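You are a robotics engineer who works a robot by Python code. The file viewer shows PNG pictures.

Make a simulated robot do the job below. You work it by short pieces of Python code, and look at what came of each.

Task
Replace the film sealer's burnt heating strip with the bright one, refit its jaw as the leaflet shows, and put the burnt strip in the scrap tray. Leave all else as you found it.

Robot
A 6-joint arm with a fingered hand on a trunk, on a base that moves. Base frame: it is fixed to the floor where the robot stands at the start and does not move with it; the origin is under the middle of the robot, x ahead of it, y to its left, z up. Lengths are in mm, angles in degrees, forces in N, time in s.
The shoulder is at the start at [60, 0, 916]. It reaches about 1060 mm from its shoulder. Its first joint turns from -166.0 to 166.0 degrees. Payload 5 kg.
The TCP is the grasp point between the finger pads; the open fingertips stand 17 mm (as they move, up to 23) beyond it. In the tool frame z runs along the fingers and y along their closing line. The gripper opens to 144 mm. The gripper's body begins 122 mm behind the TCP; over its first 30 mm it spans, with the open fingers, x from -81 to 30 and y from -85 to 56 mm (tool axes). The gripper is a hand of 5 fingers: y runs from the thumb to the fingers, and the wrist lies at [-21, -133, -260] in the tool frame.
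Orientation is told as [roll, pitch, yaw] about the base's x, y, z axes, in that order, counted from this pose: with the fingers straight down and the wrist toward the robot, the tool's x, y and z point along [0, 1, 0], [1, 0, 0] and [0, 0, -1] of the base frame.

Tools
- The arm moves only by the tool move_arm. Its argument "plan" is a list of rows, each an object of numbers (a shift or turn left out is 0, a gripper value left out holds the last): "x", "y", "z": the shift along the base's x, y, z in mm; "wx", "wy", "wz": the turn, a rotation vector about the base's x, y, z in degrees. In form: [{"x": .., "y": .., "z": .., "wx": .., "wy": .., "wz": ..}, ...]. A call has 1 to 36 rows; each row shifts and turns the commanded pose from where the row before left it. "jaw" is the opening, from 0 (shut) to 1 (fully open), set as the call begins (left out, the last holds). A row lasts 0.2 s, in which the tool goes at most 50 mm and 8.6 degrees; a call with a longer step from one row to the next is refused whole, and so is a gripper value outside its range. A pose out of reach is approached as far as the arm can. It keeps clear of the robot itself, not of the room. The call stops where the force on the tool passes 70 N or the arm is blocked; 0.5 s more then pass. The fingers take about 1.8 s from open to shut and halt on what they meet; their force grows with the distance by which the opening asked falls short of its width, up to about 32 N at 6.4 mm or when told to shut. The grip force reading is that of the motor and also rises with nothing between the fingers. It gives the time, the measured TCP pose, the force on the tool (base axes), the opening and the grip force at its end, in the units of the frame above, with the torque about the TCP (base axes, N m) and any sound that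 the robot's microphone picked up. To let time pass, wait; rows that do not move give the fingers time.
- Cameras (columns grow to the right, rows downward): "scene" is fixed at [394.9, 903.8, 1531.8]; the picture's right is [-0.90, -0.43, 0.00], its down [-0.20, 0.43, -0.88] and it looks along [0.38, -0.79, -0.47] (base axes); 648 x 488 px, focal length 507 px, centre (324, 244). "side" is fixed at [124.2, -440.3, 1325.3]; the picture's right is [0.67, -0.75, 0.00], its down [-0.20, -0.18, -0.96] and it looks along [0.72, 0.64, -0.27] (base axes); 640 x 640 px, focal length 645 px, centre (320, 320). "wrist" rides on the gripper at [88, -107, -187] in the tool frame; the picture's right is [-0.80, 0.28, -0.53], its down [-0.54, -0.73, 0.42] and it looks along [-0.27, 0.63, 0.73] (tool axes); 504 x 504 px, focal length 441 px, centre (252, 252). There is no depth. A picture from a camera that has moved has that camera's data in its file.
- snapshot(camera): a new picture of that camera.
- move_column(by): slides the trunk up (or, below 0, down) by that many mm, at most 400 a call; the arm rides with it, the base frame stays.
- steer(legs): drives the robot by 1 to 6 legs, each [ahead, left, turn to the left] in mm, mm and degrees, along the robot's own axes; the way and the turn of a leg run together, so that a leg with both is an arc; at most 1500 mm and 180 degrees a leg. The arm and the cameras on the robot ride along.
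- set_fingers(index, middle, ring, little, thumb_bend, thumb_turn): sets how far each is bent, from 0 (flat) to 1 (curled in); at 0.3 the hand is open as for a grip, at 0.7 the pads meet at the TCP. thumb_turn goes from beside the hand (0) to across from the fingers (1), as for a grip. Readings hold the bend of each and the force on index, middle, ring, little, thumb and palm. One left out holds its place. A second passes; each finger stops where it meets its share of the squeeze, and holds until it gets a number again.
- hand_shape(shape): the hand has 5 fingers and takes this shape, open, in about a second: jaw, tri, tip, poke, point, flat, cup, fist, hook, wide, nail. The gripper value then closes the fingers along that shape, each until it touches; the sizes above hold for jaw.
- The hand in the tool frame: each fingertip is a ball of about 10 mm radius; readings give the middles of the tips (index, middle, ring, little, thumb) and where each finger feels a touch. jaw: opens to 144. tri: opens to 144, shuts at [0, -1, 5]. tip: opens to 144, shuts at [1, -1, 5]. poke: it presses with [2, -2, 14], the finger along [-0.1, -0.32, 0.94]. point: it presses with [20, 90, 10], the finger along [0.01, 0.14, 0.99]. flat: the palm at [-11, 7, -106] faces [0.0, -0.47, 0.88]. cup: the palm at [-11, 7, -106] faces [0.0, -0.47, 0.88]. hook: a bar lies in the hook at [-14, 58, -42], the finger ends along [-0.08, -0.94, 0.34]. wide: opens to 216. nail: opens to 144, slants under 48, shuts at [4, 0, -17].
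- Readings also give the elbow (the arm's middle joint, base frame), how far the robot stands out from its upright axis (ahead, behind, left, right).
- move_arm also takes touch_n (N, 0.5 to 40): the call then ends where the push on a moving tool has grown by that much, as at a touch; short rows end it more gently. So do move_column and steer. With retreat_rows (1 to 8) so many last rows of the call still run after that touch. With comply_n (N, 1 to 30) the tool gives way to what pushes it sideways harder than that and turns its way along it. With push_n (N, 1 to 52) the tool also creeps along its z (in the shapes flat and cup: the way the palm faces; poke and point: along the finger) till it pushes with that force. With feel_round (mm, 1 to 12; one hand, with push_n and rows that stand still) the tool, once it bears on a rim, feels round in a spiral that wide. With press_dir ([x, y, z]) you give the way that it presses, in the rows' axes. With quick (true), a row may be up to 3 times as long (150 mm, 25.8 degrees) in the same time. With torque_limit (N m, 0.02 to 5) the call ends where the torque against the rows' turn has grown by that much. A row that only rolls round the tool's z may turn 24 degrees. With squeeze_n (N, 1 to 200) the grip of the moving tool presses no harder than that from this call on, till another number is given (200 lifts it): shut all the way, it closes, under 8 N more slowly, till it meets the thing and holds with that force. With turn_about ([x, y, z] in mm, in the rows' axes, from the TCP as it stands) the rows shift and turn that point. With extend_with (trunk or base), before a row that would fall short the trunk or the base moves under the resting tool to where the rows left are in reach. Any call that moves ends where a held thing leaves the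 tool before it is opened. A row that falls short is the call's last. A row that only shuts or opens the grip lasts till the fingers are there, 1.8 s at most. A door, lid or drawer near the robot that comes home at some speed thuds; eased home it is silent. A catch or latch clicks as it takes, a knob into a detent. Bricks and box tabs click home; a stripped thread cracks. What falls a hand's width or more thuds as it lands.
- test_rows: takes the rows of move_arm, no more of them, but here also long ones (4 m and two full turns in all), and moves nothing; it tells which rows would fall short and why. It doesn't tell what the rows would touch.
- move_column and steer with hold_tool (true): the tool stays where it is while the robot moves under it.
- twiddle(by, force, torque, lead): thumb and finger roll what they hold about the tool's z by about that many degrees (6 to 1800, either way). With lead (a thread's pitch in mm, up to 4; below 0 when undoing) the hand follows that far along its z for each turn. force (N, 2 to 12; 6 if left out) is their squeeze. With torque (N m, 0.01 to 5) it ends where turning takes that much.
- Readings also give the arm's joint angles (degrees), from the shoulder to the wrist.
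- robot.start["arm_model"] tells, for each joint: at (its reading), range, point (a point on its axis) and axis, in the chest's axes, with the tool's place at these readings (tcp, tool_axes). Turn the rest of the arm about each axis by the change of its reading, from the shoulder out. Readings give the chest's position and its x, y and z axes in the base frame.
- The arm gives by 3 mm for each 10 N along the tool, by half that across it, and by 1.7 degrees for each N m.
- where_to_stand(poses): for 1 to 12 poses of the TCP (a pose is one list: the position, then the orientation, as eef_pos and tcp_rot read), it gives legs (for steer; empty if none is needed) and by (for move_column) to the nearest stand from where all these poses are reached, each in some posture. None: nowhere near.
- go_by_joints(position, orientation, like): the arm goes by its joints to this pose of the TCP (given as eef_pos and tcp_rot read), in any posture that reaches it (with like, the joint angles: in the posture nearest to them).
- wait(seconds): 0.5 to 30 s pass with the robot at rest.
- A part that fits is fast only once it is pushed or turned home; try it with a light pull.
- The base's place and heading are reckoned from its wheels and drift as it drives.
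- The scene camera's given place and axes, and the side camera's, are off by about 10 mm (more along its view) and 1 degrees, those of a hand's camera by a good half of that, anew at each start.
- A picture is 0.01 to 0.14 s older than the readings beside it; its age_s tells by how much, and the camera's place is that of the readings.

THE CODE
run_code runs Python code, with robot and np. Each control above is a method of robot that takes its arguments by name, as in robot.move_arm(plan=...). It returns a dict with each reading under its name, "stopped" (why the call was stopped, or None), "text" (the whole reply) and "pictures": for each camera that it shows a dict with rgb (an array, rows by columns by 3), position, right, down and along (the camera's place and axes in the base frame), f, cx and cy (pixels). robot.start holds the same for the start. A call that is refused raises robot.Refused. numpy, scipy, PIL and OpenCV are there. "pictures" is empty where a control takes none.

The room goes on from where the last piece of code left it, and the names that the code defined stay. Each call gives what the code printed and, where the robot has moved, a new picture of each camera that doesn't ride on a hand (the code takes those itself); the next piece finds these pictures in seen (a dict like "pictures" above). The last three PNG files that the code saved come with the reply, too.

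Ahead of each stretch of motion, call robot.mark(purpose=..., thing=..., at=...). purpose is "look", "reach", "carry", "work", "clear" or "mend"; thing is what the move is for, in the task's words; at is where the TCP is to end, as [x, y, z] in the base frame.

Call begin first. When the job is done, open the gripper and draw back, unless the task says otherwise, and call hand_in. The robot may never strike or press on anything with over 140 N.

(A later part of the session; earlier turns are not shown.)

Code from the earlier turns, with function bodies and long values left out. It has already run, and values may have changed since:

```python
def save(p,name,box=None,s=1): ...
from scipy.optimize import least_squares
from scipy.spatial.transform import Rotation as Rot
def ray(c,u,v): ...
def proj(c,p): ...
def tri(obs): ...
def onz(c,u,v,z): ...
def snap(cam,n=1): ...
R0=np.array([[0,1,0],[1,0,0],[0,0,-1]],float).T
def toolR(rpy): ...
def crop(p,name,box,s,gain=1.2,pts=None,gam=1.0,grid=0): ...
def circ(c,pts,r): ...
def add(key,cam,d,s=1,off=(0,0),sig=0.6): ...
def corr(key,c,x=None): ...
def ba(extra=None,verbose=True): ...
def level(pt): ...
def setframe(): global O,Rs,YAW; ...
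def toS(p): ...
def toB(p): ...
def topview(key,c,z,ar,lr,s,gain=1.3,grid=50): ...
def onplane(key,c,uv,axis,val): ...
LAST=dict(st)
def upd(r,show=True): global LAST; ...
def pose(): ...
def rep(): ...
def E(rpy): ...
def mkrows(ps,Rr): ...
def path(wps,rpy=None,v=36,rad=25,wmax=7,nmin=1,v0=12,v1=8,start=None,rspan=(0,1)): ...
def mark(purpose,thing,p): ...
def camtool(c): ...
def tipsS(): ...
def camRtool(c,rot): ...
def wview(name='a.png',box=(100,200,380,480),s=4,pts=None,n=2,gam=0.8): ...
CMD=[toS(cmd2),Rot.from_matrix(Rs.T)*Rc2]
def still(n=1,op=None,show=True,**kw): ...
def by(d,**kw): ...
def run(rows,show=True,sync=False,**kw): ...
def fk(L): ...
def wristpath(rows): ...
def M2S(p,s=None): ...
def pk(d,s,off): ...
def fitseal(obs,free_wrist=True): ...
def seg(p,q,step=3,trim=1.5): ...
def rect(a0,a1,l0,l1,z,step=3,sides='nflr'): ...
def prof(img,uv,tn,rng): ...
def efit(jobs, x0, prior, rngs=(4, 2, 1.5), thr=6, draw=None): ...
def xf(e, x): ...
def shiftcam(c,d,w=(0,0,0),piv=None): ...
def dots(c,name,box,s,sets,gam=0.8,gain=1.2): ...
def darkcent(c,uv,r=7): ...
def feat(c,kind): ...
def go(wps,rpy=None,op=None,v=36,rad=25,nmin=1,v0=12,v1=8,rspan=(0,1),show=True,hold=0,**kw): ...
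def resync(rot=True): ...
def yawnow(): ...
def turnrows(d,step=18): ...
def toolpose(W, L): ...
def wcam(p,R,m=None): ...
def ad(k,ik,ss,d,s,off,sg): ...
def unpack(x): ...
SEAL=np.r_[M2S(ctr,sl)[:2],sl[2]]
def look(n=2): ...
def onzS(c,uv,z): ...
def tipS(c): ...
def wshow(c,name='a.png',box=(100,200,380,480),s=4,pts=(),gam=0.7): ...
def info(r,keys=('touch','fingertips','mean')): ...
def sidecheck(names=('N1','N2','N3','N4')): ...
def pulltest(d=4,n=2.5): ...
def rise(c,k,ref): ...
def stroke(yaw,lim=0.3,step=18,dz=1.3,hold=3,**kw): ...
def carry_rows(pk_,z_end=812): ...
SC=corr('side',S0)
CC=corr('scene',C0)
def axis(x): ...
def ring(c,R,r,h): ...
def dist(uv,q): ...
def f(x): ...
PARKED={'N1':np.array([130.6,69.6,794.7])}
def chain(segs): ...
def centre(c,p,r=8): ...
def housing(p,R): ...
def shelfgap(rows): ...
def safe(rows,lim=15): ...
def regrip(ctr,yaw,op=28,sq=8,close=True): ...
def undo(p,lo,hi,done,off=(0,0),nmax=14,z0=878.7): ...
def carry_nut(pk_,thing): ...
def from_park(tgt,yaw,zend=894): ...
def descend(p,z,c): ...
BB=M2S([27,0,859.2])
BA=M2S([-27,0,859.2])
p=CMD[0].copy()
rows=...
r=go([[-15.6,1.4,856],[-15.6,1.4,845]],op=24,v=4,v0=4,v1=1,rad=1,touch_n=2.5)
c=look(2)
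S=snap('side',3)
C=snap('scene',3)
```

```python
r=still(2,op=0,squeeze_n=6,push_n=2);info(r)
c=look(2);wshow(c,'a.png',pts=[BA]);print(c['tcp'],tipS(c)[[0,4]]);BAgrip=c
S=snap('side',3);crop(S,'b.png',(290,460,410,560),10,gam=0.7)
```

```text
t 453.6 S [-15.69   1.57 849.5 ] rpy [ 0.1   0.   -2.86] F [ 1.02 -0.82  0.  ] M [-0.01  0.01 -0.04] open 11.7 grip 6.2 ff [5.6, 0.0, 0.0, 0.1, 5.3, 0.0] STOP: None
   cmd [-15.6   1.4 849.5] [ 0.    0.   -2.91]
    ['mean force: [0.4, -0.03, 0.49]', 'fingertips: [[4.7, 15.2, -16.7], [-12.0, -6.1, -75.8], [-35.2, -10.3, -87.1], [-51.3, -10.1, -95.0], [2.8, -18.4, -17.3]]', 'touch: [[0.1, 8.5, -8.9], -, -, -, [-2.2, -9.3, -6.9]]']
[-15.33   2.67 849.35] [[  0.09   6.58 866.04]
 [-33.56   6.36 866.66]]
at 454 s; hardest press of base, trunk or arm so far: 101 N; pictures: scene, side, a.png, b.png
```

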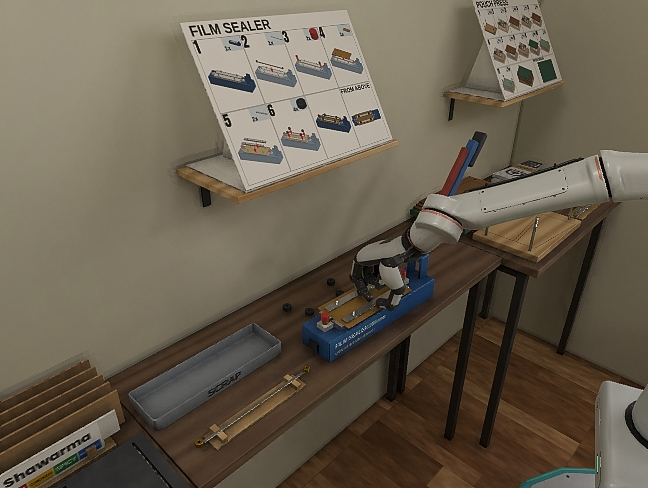

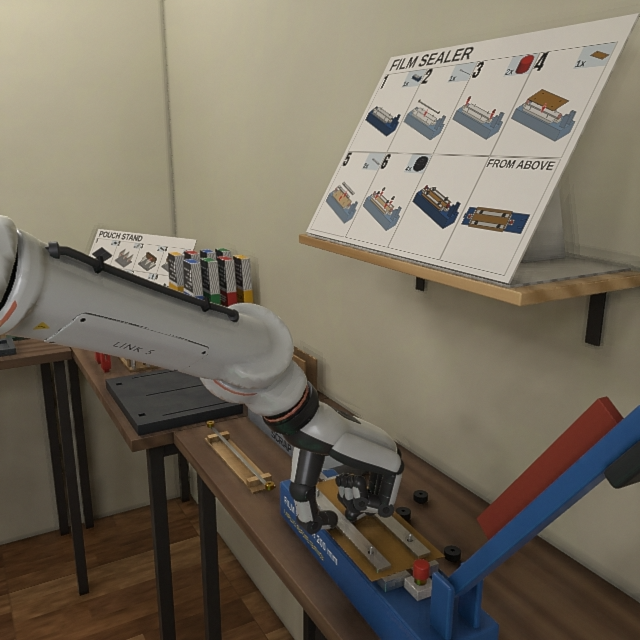

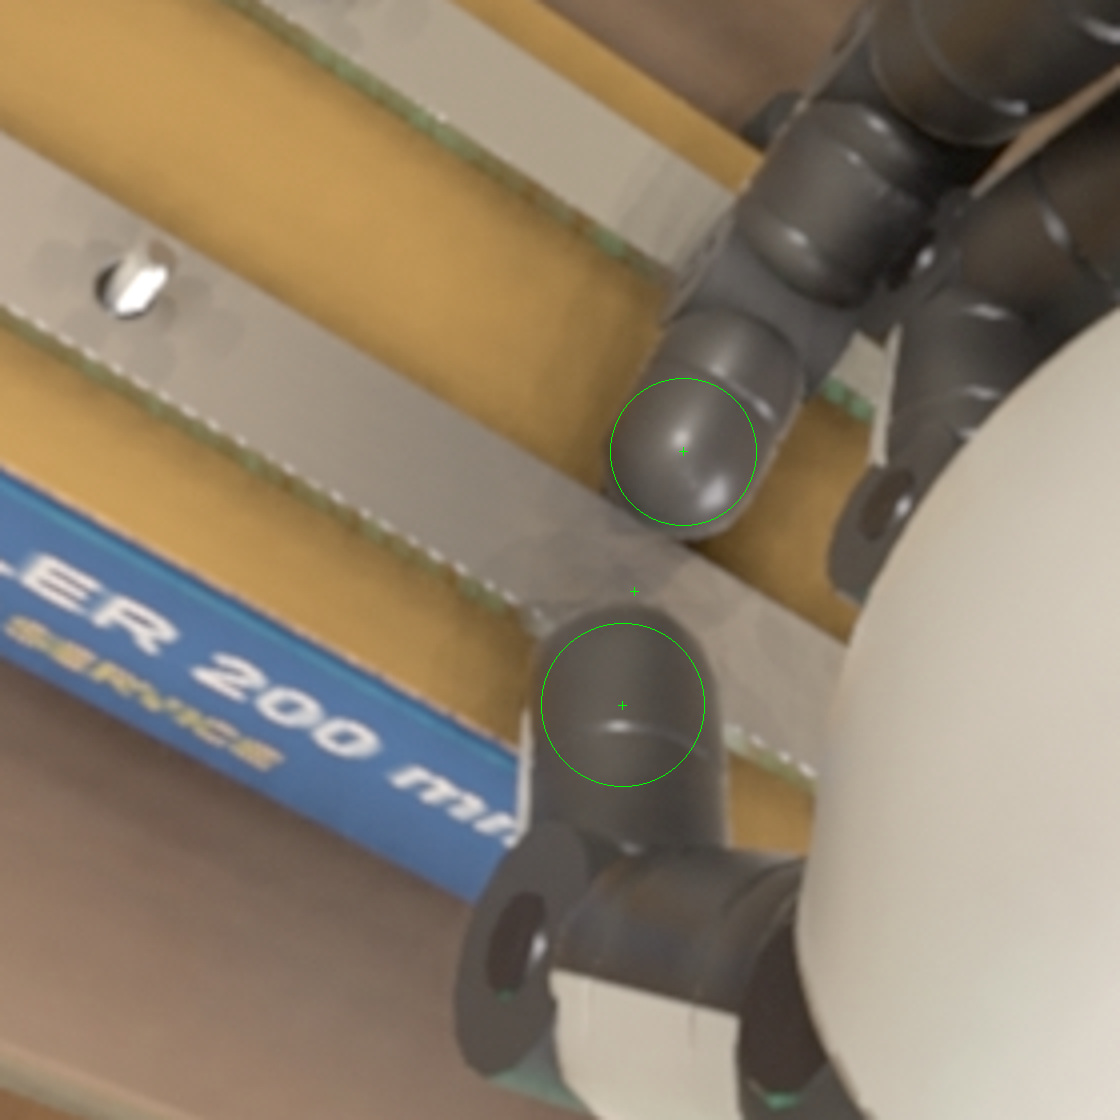

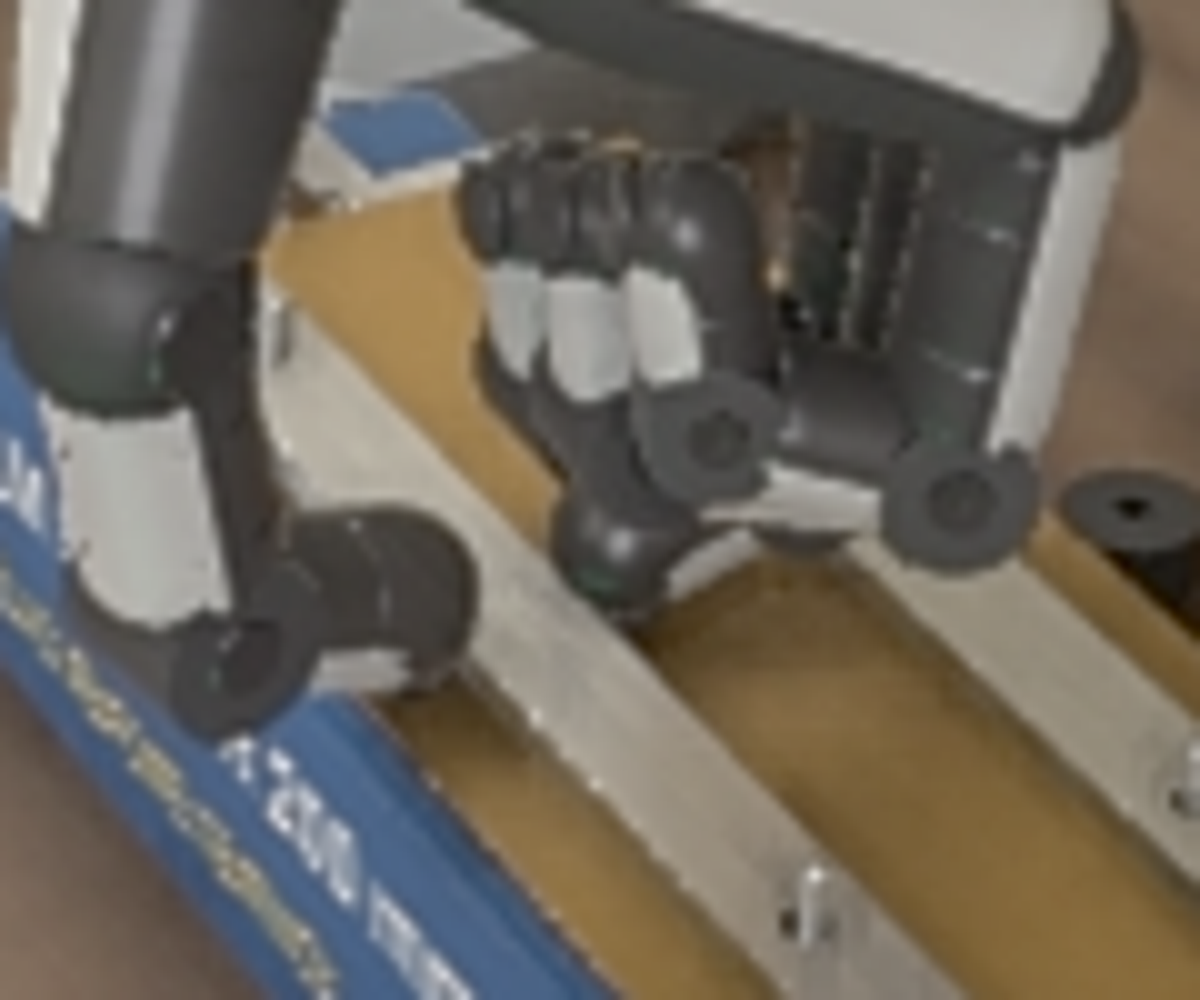

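```python
mark('carry','front clamp bar',[186,11,790])
p=CMD[0].copy()
r=go([p+[0.9,0,2],p+[0.9,0,26]],v=6,v0=2,v1=6,rad=1,touch_n=5,squeeze_n=9);info(r)
c=look(2);wshow(c,'a.png',box=(0,150,380,480),s=3.2);print(c['tcp'],tipS(c)[[0,4]]);Bh=c
S=snap('side',3);crop(S,'b.png',(270,450,450,600),7,gam=0.7)
C=snap('scene',3);crop(C,'c.png',(310,255,430,345),10,gam=0.7)
```

```text
t 455.2 S [-15.18   0.37 874.6 ] rpy [ 0.1   0.   -2.86] F [ 0.16 -0.16 -1.  ] M [-0.    0.04  0.02] open 10.8 grip 8.9 ff [7.7, 0.0, 0.1, 0.0, 7.7, 0.0] STOP: None
   cmd [-14.7   1.4 875.5] [ 0.    0.   -2.91]
    ['fingertips: [[4.7, 15.2, -16.7], [-12.2, -3.4, -83.4], [-35.8, -7.2, -92.8], [-52.2, -8.0, -99.8], [2.8, -18.4, -17.3]]', 'touch: [[-0.8, 6.7, -7.9], -, -, -, [-2.3, -11.5, -7.0]]']
[-14.29   1.6  874.85] [[  1.12   5.5  891.56]
 [-32.53   5.28 892.15]]
at 455 s; hardest press of base, trunk or arm so far: 101 N; pictures: scene, side, a.png, b.png, c.png
```

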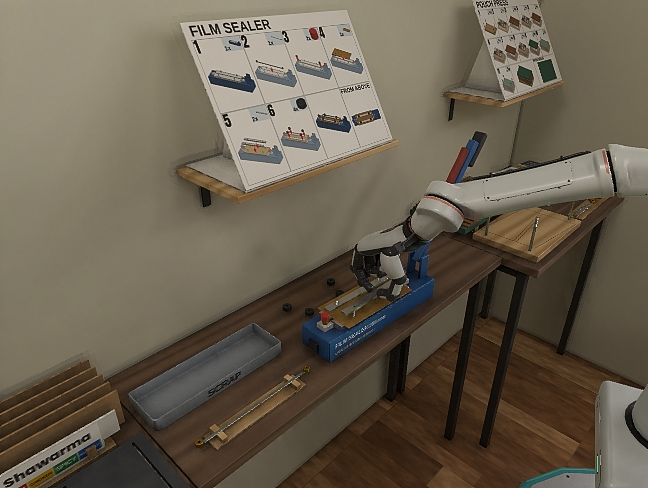

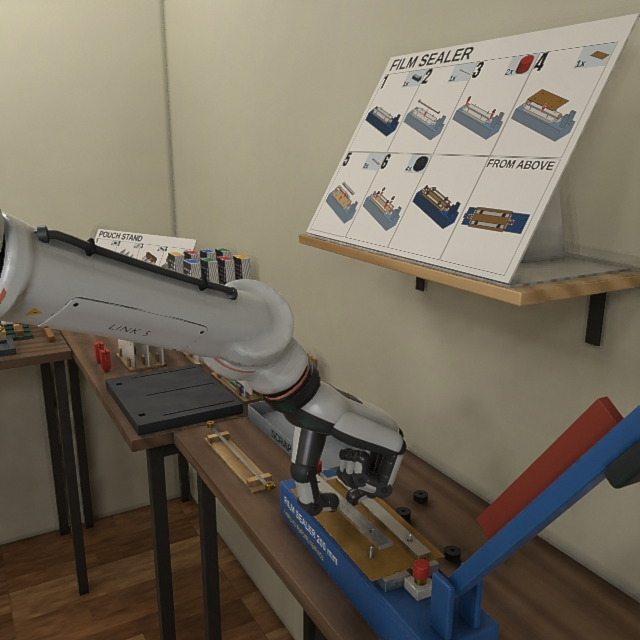

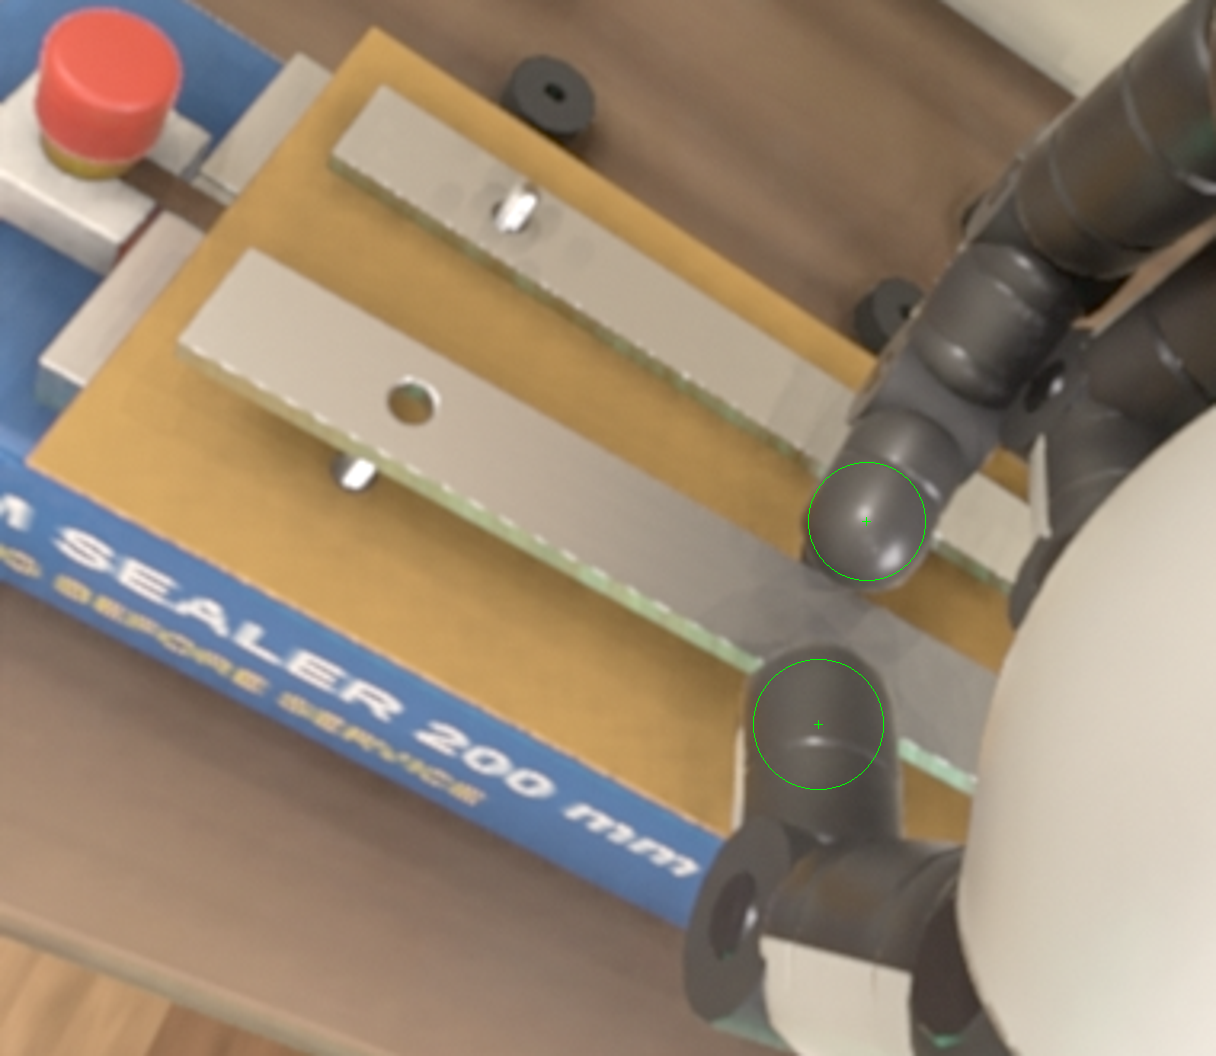

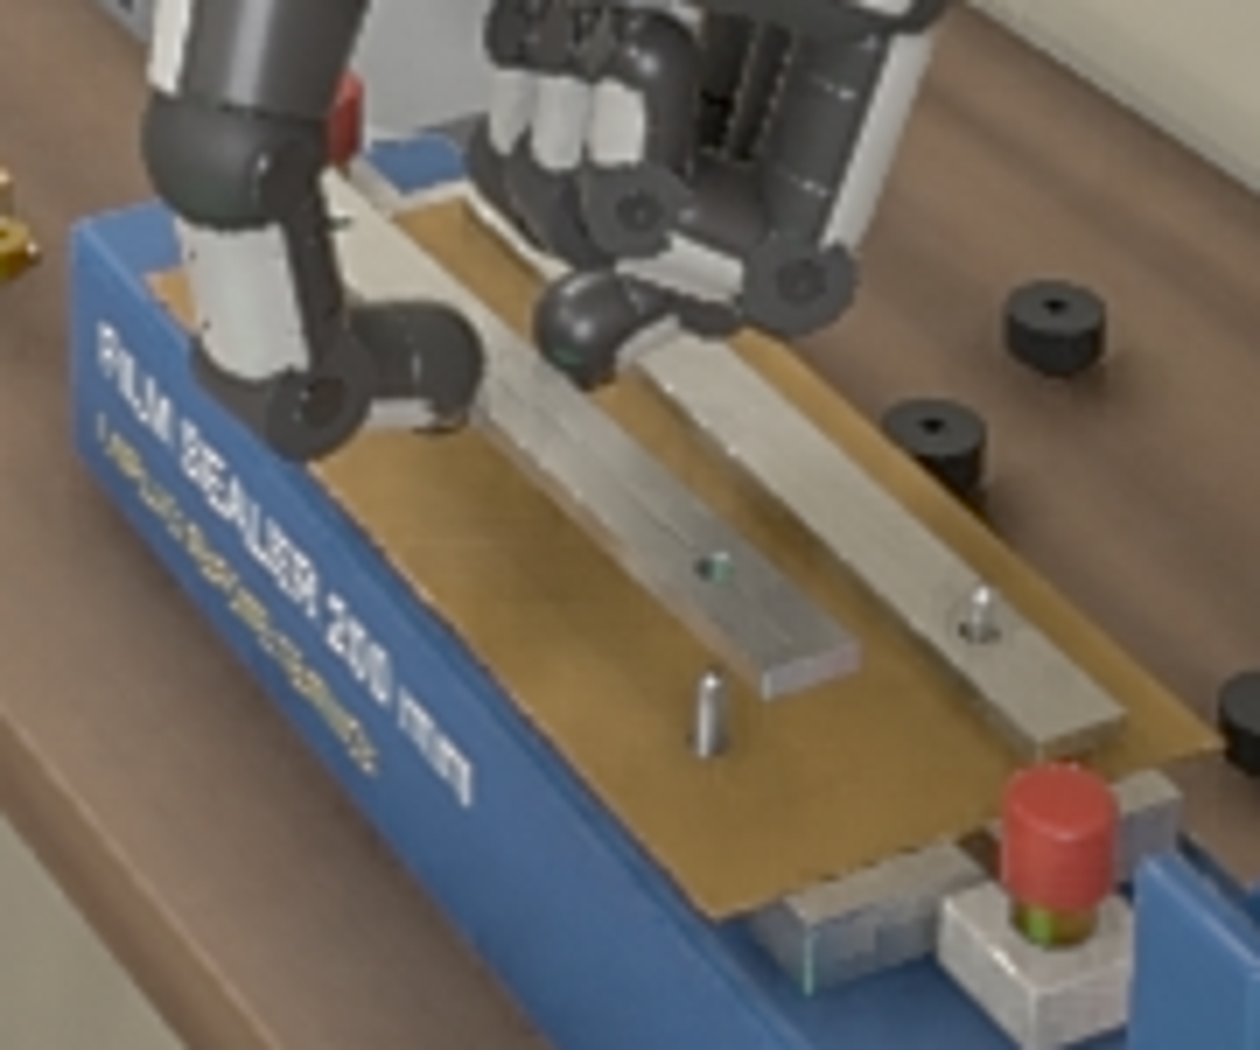

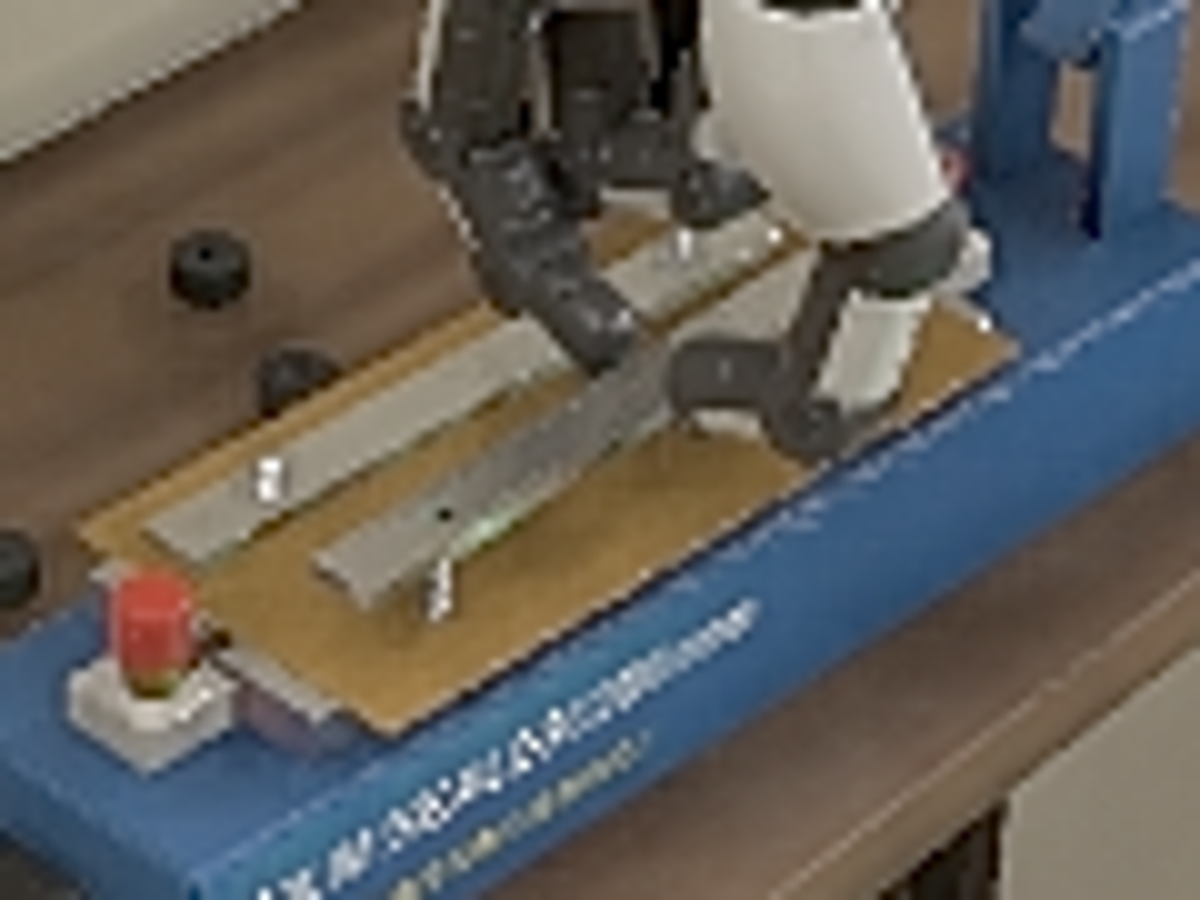

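```python
BARP=dict(nl=[-8.9,99.3,0],fl=[8.9,99.3,0],nr=[-8.9,-99.3,0],fr=[8.9,-99.3,0],hl=[0,69.8,0],hr=[0,-69.8,0])
def fitpose(model,obs,x0,prior=(5,5,5,10,10,10),verbose=True):
    x0=np.array(x0,float)
    def f(x):
        R=E(x[3:6]);r=[]
        for cam,d in obs:
            for n,uv in d.items(): r.append(proj(cam,toB(x[:3]+R.apply(model[n])))-uv)
        return np.concatenate(r+[0.4*(x-x0)/np.array(prior)])
    s=least_squares(f,x0,loss='soft_l1',f_scale=0.7)
    if verbose: print('pose',s.x,'res',s.fun[:-6].round(1))
    return s.x
xb=fitpose(BARP,[(Bh,pk(dict(nl=(180,340),fl=(252,248),hl=(413,400)),3.2,(0,150))),(SC,pk(dict(nr=(768,675),fr=(858,645),hr=(714,566)),7,(270,450))),(CC,pk(dict(nl=(365,595),fl=(312,556),hl=(446,514)),10,(310,255)))],[-16,5,885,0,0,-3])
print('in hand',xb[:3]-Bh['tcp'])
```

```text
pose [-16.03   3.91 884.42  -3.07   0.52  -3.52] res [ 0.  -0.1  0.2 -0.2 -0.6  0.8 -0.5 -0.3  0.3 -0.2  0.4  0.5  0.4 -0.4 -0.1 -0.1 -1.  -0.2]
in hand [-1.74  2.31  9.58]
at 455 s; hardest press of base, trunk or arm so far: 101 N; pictures: none, as the robot has not moved
```

```python
def inhand(c,x):   # pose of a part in the hand's S-orientation frame
    Rh=Rot.from_matrix(Rs.T@c['R']@R0.T)
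    return Rh.inv().apply(x[:3]-c['tcp']),Rh.inv()*E(x[3:6])
def handfor(ih,pos,rpy):
    Rh=E(rpy)*ih[1].inv();return np.array(pos,float)-Rh.apply(ih[0]),Rh.as_euler('xyz',degrees=True)
def sync(c,w=0.7):
    CMD[0]=(1-w)*CMD[0]+w*c['tcp'];Rh=Rot.from_matrix(Rs.T@c['R']@R0.T)
    CMD[1]=Rot.from_rotvec(w*(Rh*CMD[1].inv()).as_rotvec())*CMD[1]
ih=inhand(Bh,xb);print(ih[0],ih[1].as_euler('xyz',degrees=True));sync(Bh)
ROWF=np.r_[(PARKED['N2']+PARKED['N4'])[:2]/2,799.7];yf=-np.degrees(np.arctan2(*(PARKED['N2']-PARKED['N4'])[:2]))
tp,tr=handfor(ih,ROWF+[0,0,9],[0,0,yf]);print(tp,tr)
tr[1]=0
rows=path([[-10,2,882],[137,10,882],[140,11,818],[tp[0],tp[1],815],tp],tr,start=tuple(CMD),v=26,rad=20,v0=7,v1=6,rspan=(0,0.5));print(len(rows),shelfgap(rows).round(0))
r=run(safe(rows));info(r)
c=look(2);wshow(c,'a.png',box=(0,150,380,480),s=3.2,pts=list(PARKED.values()));print(c['tcp']);Bh=c
S=snap('side',3);crop(S,'b.png',(370,440,530,590),7,gam=0.7)
C=snap('scene',3);crop(C,'c.png',(265,240,385,330),10,gam=0.7)
```

```text
[-1.85  2.24  9.57] [-3.17  0.53 -0.66]
[186.9   12.94 799.04] [ 3.16 -0.56  1.43]
14 [148. 136. 120. 101.  81.  58.  35.  23.  35.  48.  44.  43.  50.  56.]
t 458.3 S [187.04  11.87 798.5 ] rpy [3.   0.1  1.34] F [-0.76  0.06  0.2 ] M [0.01 0.01 0.03] open 10.7 grip 9.0 ff [7.7, 0.0, 0.1, 0.1, 7.5, 0.1] STOP: None
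   cmd [186.9   12.94 799.04] [3.16 0.   1.43]
    ['fingertips: [[4.7, 15.2, -16.7], [-12.2, -3.4, -83.4], [-35.8, -7.2, -92.8], [-52.2, -8.0, -99.8], [2.8, -18.4, -17.3]]', 'touch: [[-1.6, 7.7, -7.9], -, -, -, [-2.5, -11.1, -7.1]]']
[186.14  12.47 798.86]
at 458 s; hardest press of base, trunk or arm so far: 101 N; pictures: scene, side, a.png, b.png, c.png
```

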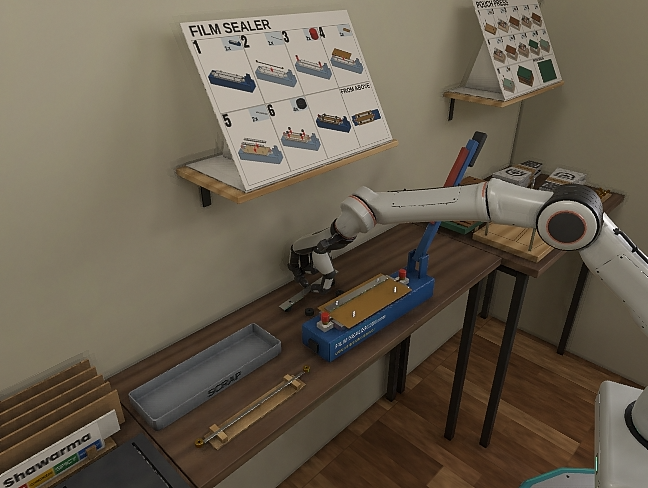

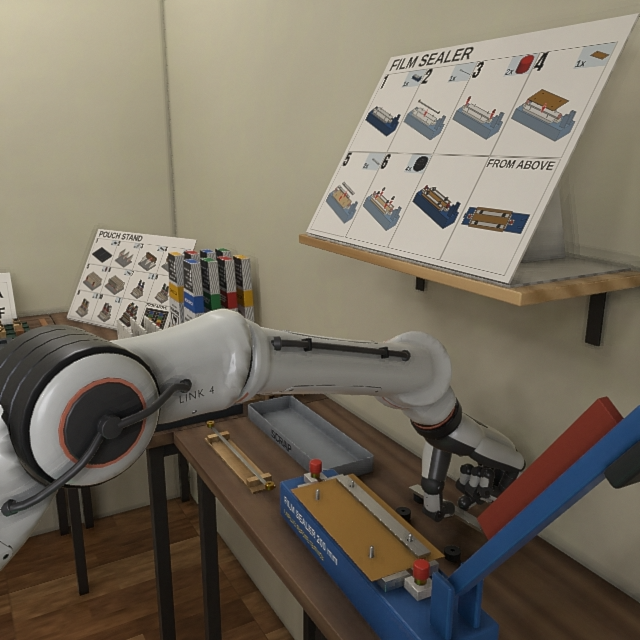

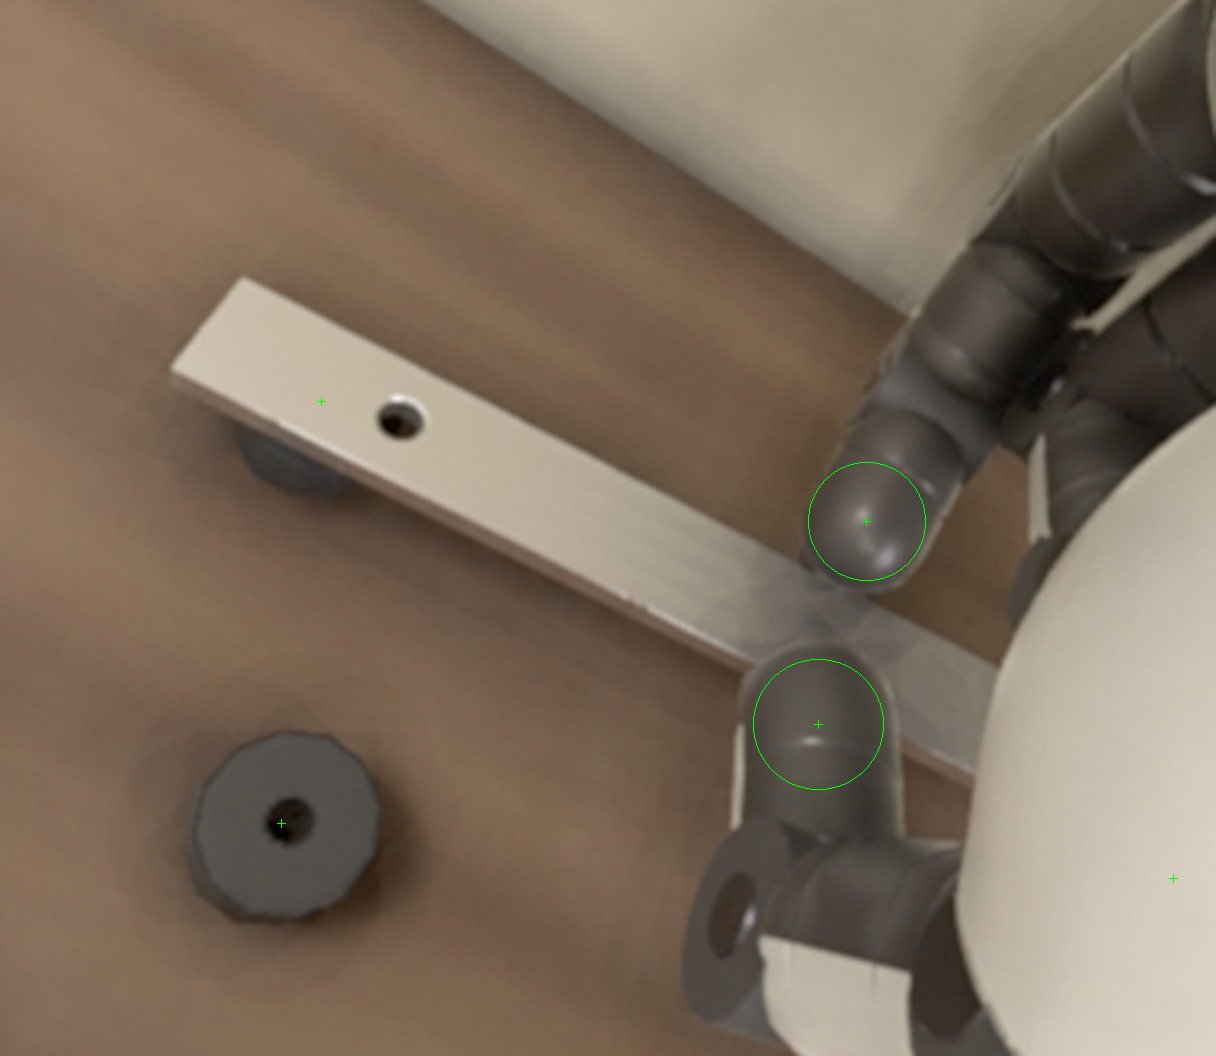

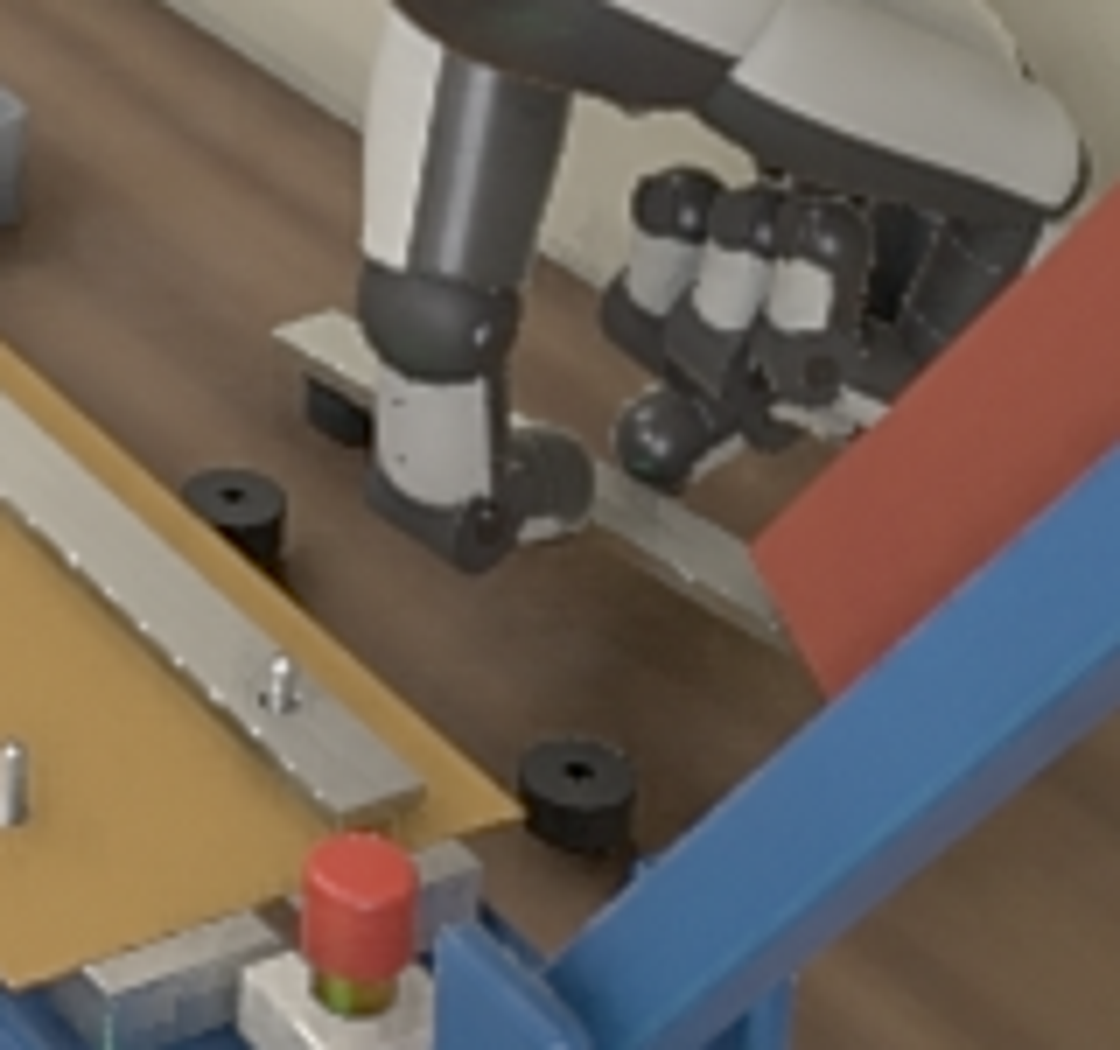

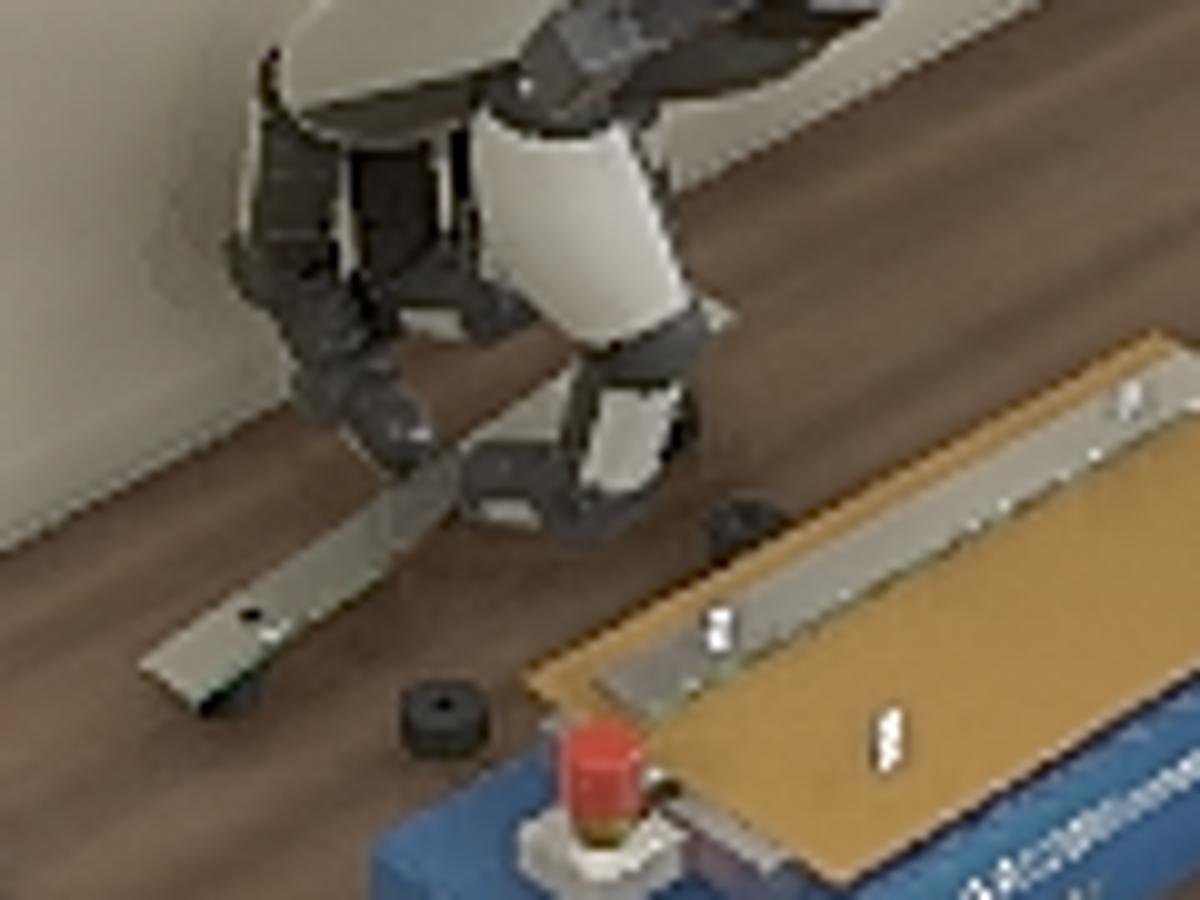

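```python
xb=fitpose(BARP,[(Bh,pk(dict(nl=(171,369),fl=(244,276),hl=(403,418)),3.2,(0,150))),(SC,pk(dict(nl=(270,332),fl=(335,309)),7,(370,440))),(CC,pk(dict(nl=(195,703),fl=(138,664),hl=(252,613),nr=(737,315)),10,(265,240)))],[185,14.6,808.5,-2,0,0.8],prior=(1,2,0.7,5,2,3))
for k,sgn in (('N2',1),('N4',-1)): print(k,PARKED[k],xb[:3]+E(xb[3:]).apply([0,80*sgn,-5]))
```

```text
pose [184.85  14.64 808.06  -5.51  -1.54   0.73] res [ 0.4  0.  -0.2  0.1 -1.1  0.2  0.9 -0.2  0.6 -0.2 -0.7 -1.5  0.1 -0.8 -0.1 -0.1 -0.2 -0.5]
N2 [183.8  94.7 794.7] [184.19  93.79 795.4 ]
N4 [186.02 -65.49 794.7 ] [185.8  -65.47 810.76]
at 458 s; hardest press of base, trunk or arm so far: 101 N; pictures: none, as the robot has not moved
```

```python
r=by([0,0,-11.5],v=1.5,v0=1.5,v1=1,touch_n=3.0);info(r)
c=look(2);wshow(c,'a.png',box=(0,150,380,480),s=3.2,pts=list(PARKED.values()));print(c['tcp']);Bh=c
C=snap('scene',3);crop(C,'c.png',(265,240,385,330),10,gam=0.7)
```

```text
t 460.5 S [186.26  13.83 788.4 ] rpy [3.   0.1  1.34] F [-0.28 -0.41  0.4 ] M [-0.01 -0.03  0.01] open 10.5 grip 9.2 ff [8.0, 0.1, 0.0, 0.0, 8.5, 0.0] STOP: stopped in row 8: the force on the tool changed by as much as was asked; the commanded pose now lies on the row's line, as far along as the tool got
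   cmd [186.9   12.94 788.4 ] [3.16 0.   1.43]
    ['fingertips: [[4.7, 15.2, -16.7], [-12.2, -3.4, -83.4], [-35.8, -7.2, -92.8], [-52.2, -8.0, -99.8], [1.6, -19.4, -17.9]]', 'touch: [[-2.2, 7.4, -7.6], -, -, -, [-2.9, -10.4, -7.6]]']
[186.22  14.16 788.72]
at 461 s; hardest press of base, trunk or arm so far: 101 N; pictures: scene, side, a.png, c.png
```

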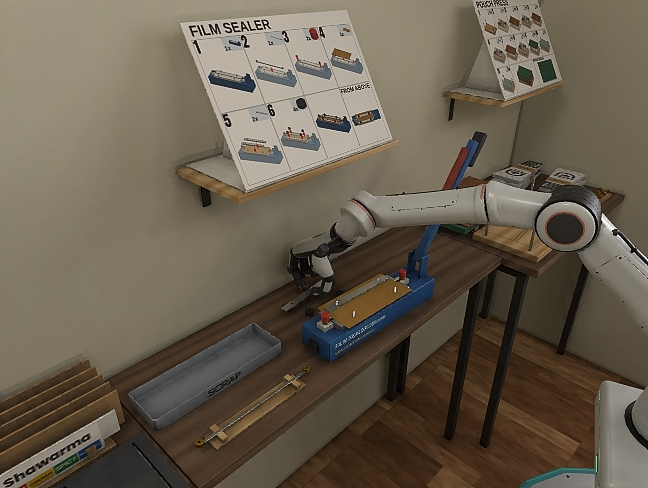

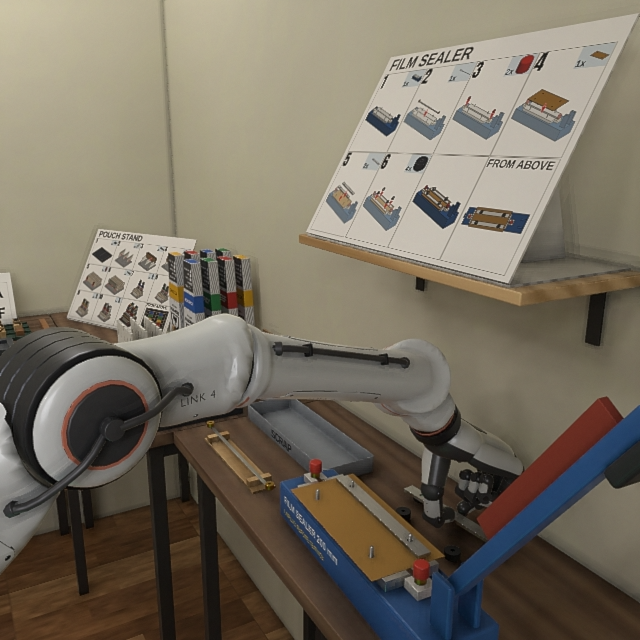

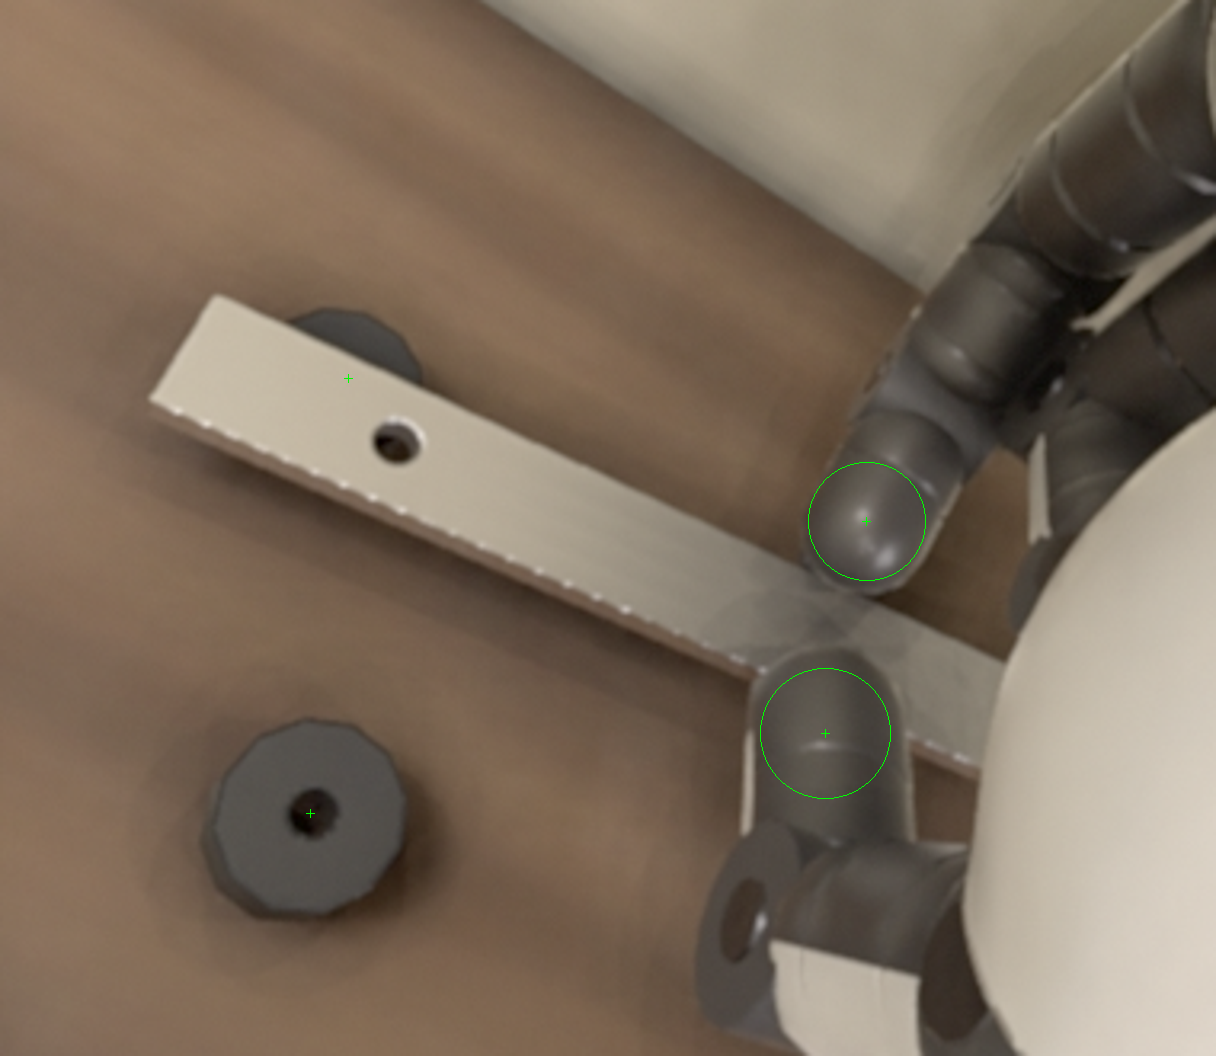

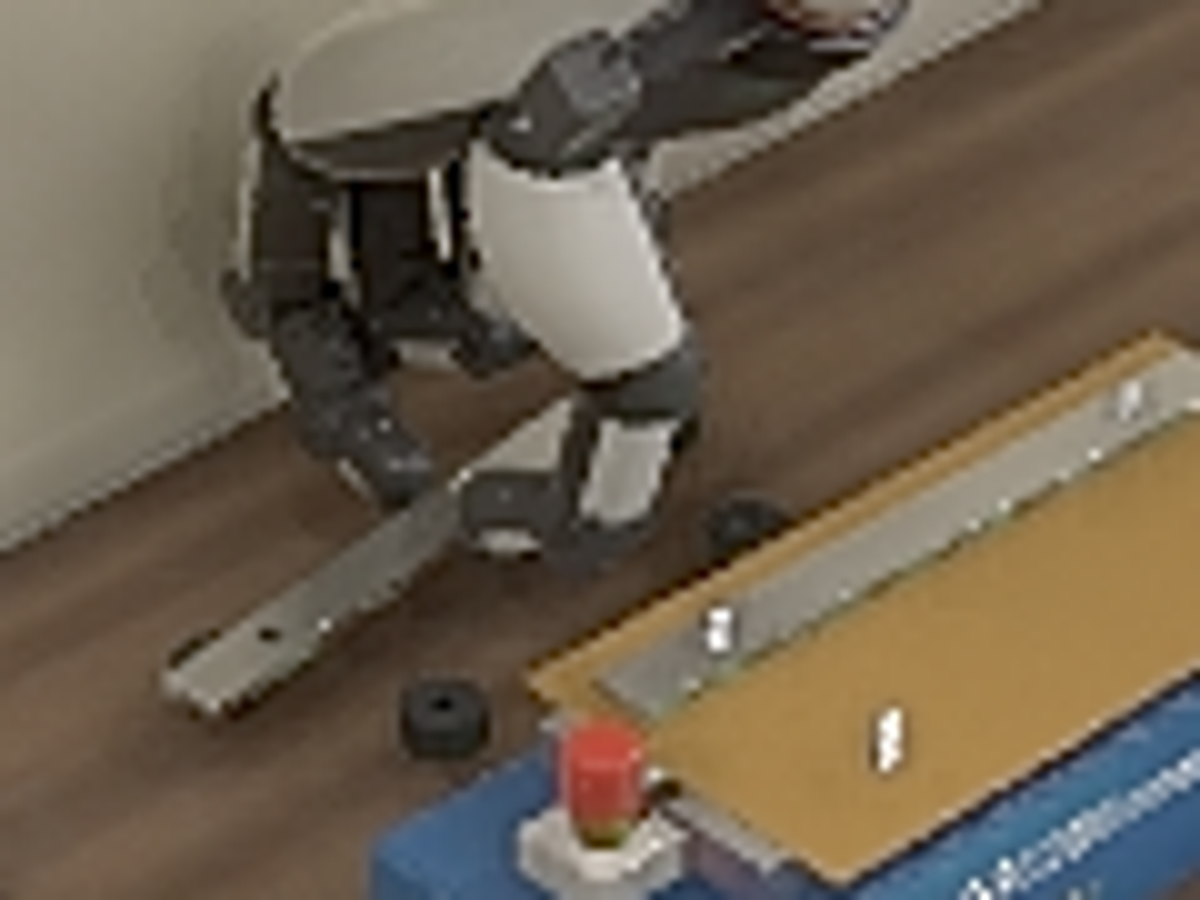

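```python
import inspect
print(BARP)
print(CMD, PARKED)
print(pose())
```

```text
{'nl': [-8.9, 99.3, 0], 'fl': [8.9, 99.3, 0], 'nr': [-8.9, -99.3, 0], 'fr': [8.9, -99.3, 0], 'hl': [0, 69.8, 0], 'hr': [0, -69.8, 0]}
[array([186.9 ,  12.94, 788.4 ]), Rotation.from_matrix(array([[ 1.  , -0.02,  0.  ],
                            [ 0.02,  1.  , -0.06],
                            [ 0.  ,  0.06,  1.  ]]))] {'N1': array([130.6,  69.6, 794.7]), 'N2': array([183.8,  94.7, 794.7]), 'N3': array([129.93, -40.96, 794.7 ]), 'N4': array([186.02, -65.49, 794.7 ])}
(array([186.26,  13.83, 788.4 ]), Rotation.from_matrix(array([[ 1.  , -0.02,  0.  ],
                            [ 0.02,  1.  , -0.05],
                            [-0.  ,  0.05,  1.  ]])))
at 461 s; hardest press of base, trunk or arm so far: 101 N; pictures: none, as the robot has not moved
```

```python
c=look(3);Bh=c
crop(c,'a.png',(0,0,504,504),2.2,gam=0.7)
sc=snap('scene',4);sd=snap('side',4)
print(proj(CC,toB([186,14,797])),proj(SC,toB([186,14,797])))
crop(sc,'b.png',(200,200,380,330),7,gam=0.7)
crop(sd,'c.png',(0,0,640,640),1.8,gam=0.7)
print(LAST['text'])
```

```text
[309.82 290.92] [457.81 517.1 ]
t: 460.5
eef_pos: [880.1, -48.2, 788.4]
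tcp_rot: [3.0, 0.1, -17.5]
wrist_force: [-0.4, -0.3, 0.4]
moment: [-0.02, -0.03, 0.01]
opening: 10.5
finger_force: 9.2
shape: nail
bend: [0.74, 1.0, 1.0, 1.0, 0.51, 1.0]
finger forces: [8.0, 0.1, 0.0, 0.0, 8.5, 0.0]
fingertips: [[4.7, 15.2, -16.7], [-12.2, -3.4, -83.4], [-35.8, -7.2, -92.8], [-52.2, -8.0, -99.8], [1.6, -19.4, -17.9]]
touch: [[-2.2, 7.4, -7.6], -, -, -, [-2.9, -10.4, -7.6]]
joint angles: [3.5, 45.3, 0.0, 62.2, -21.1, 42.2, 10.4]
elbow: [339.5, -17.1, 1138.0]
joints allow a turn about the tool's z of: [50.0, -60.0]
trunk travel left (down, up): [-323.0, 267.0]
robot x, y, heading: [1.4, -0.8, 0.2]
stands out: [955.0, 319.0, 319.0, 319.0]
chest position: [2.8, -1.2, 913.9]
chest axes: [[1.0, 0.0, -0.0018], [0.0, 1.0, -0.0003], [0.0018, 0.0003, 1.0]]
hardest press of base, trunk or arm so far: 101 N
stops so far: 2
stopped in row 8: the force on the tool changed by as much as was asked; the commanded pose now lies on the row's line, as far along as the tool got
at 461 s; hardest press of base, trunk or arm so far: 101 N; pictures: a.png, b.png, c.png
```

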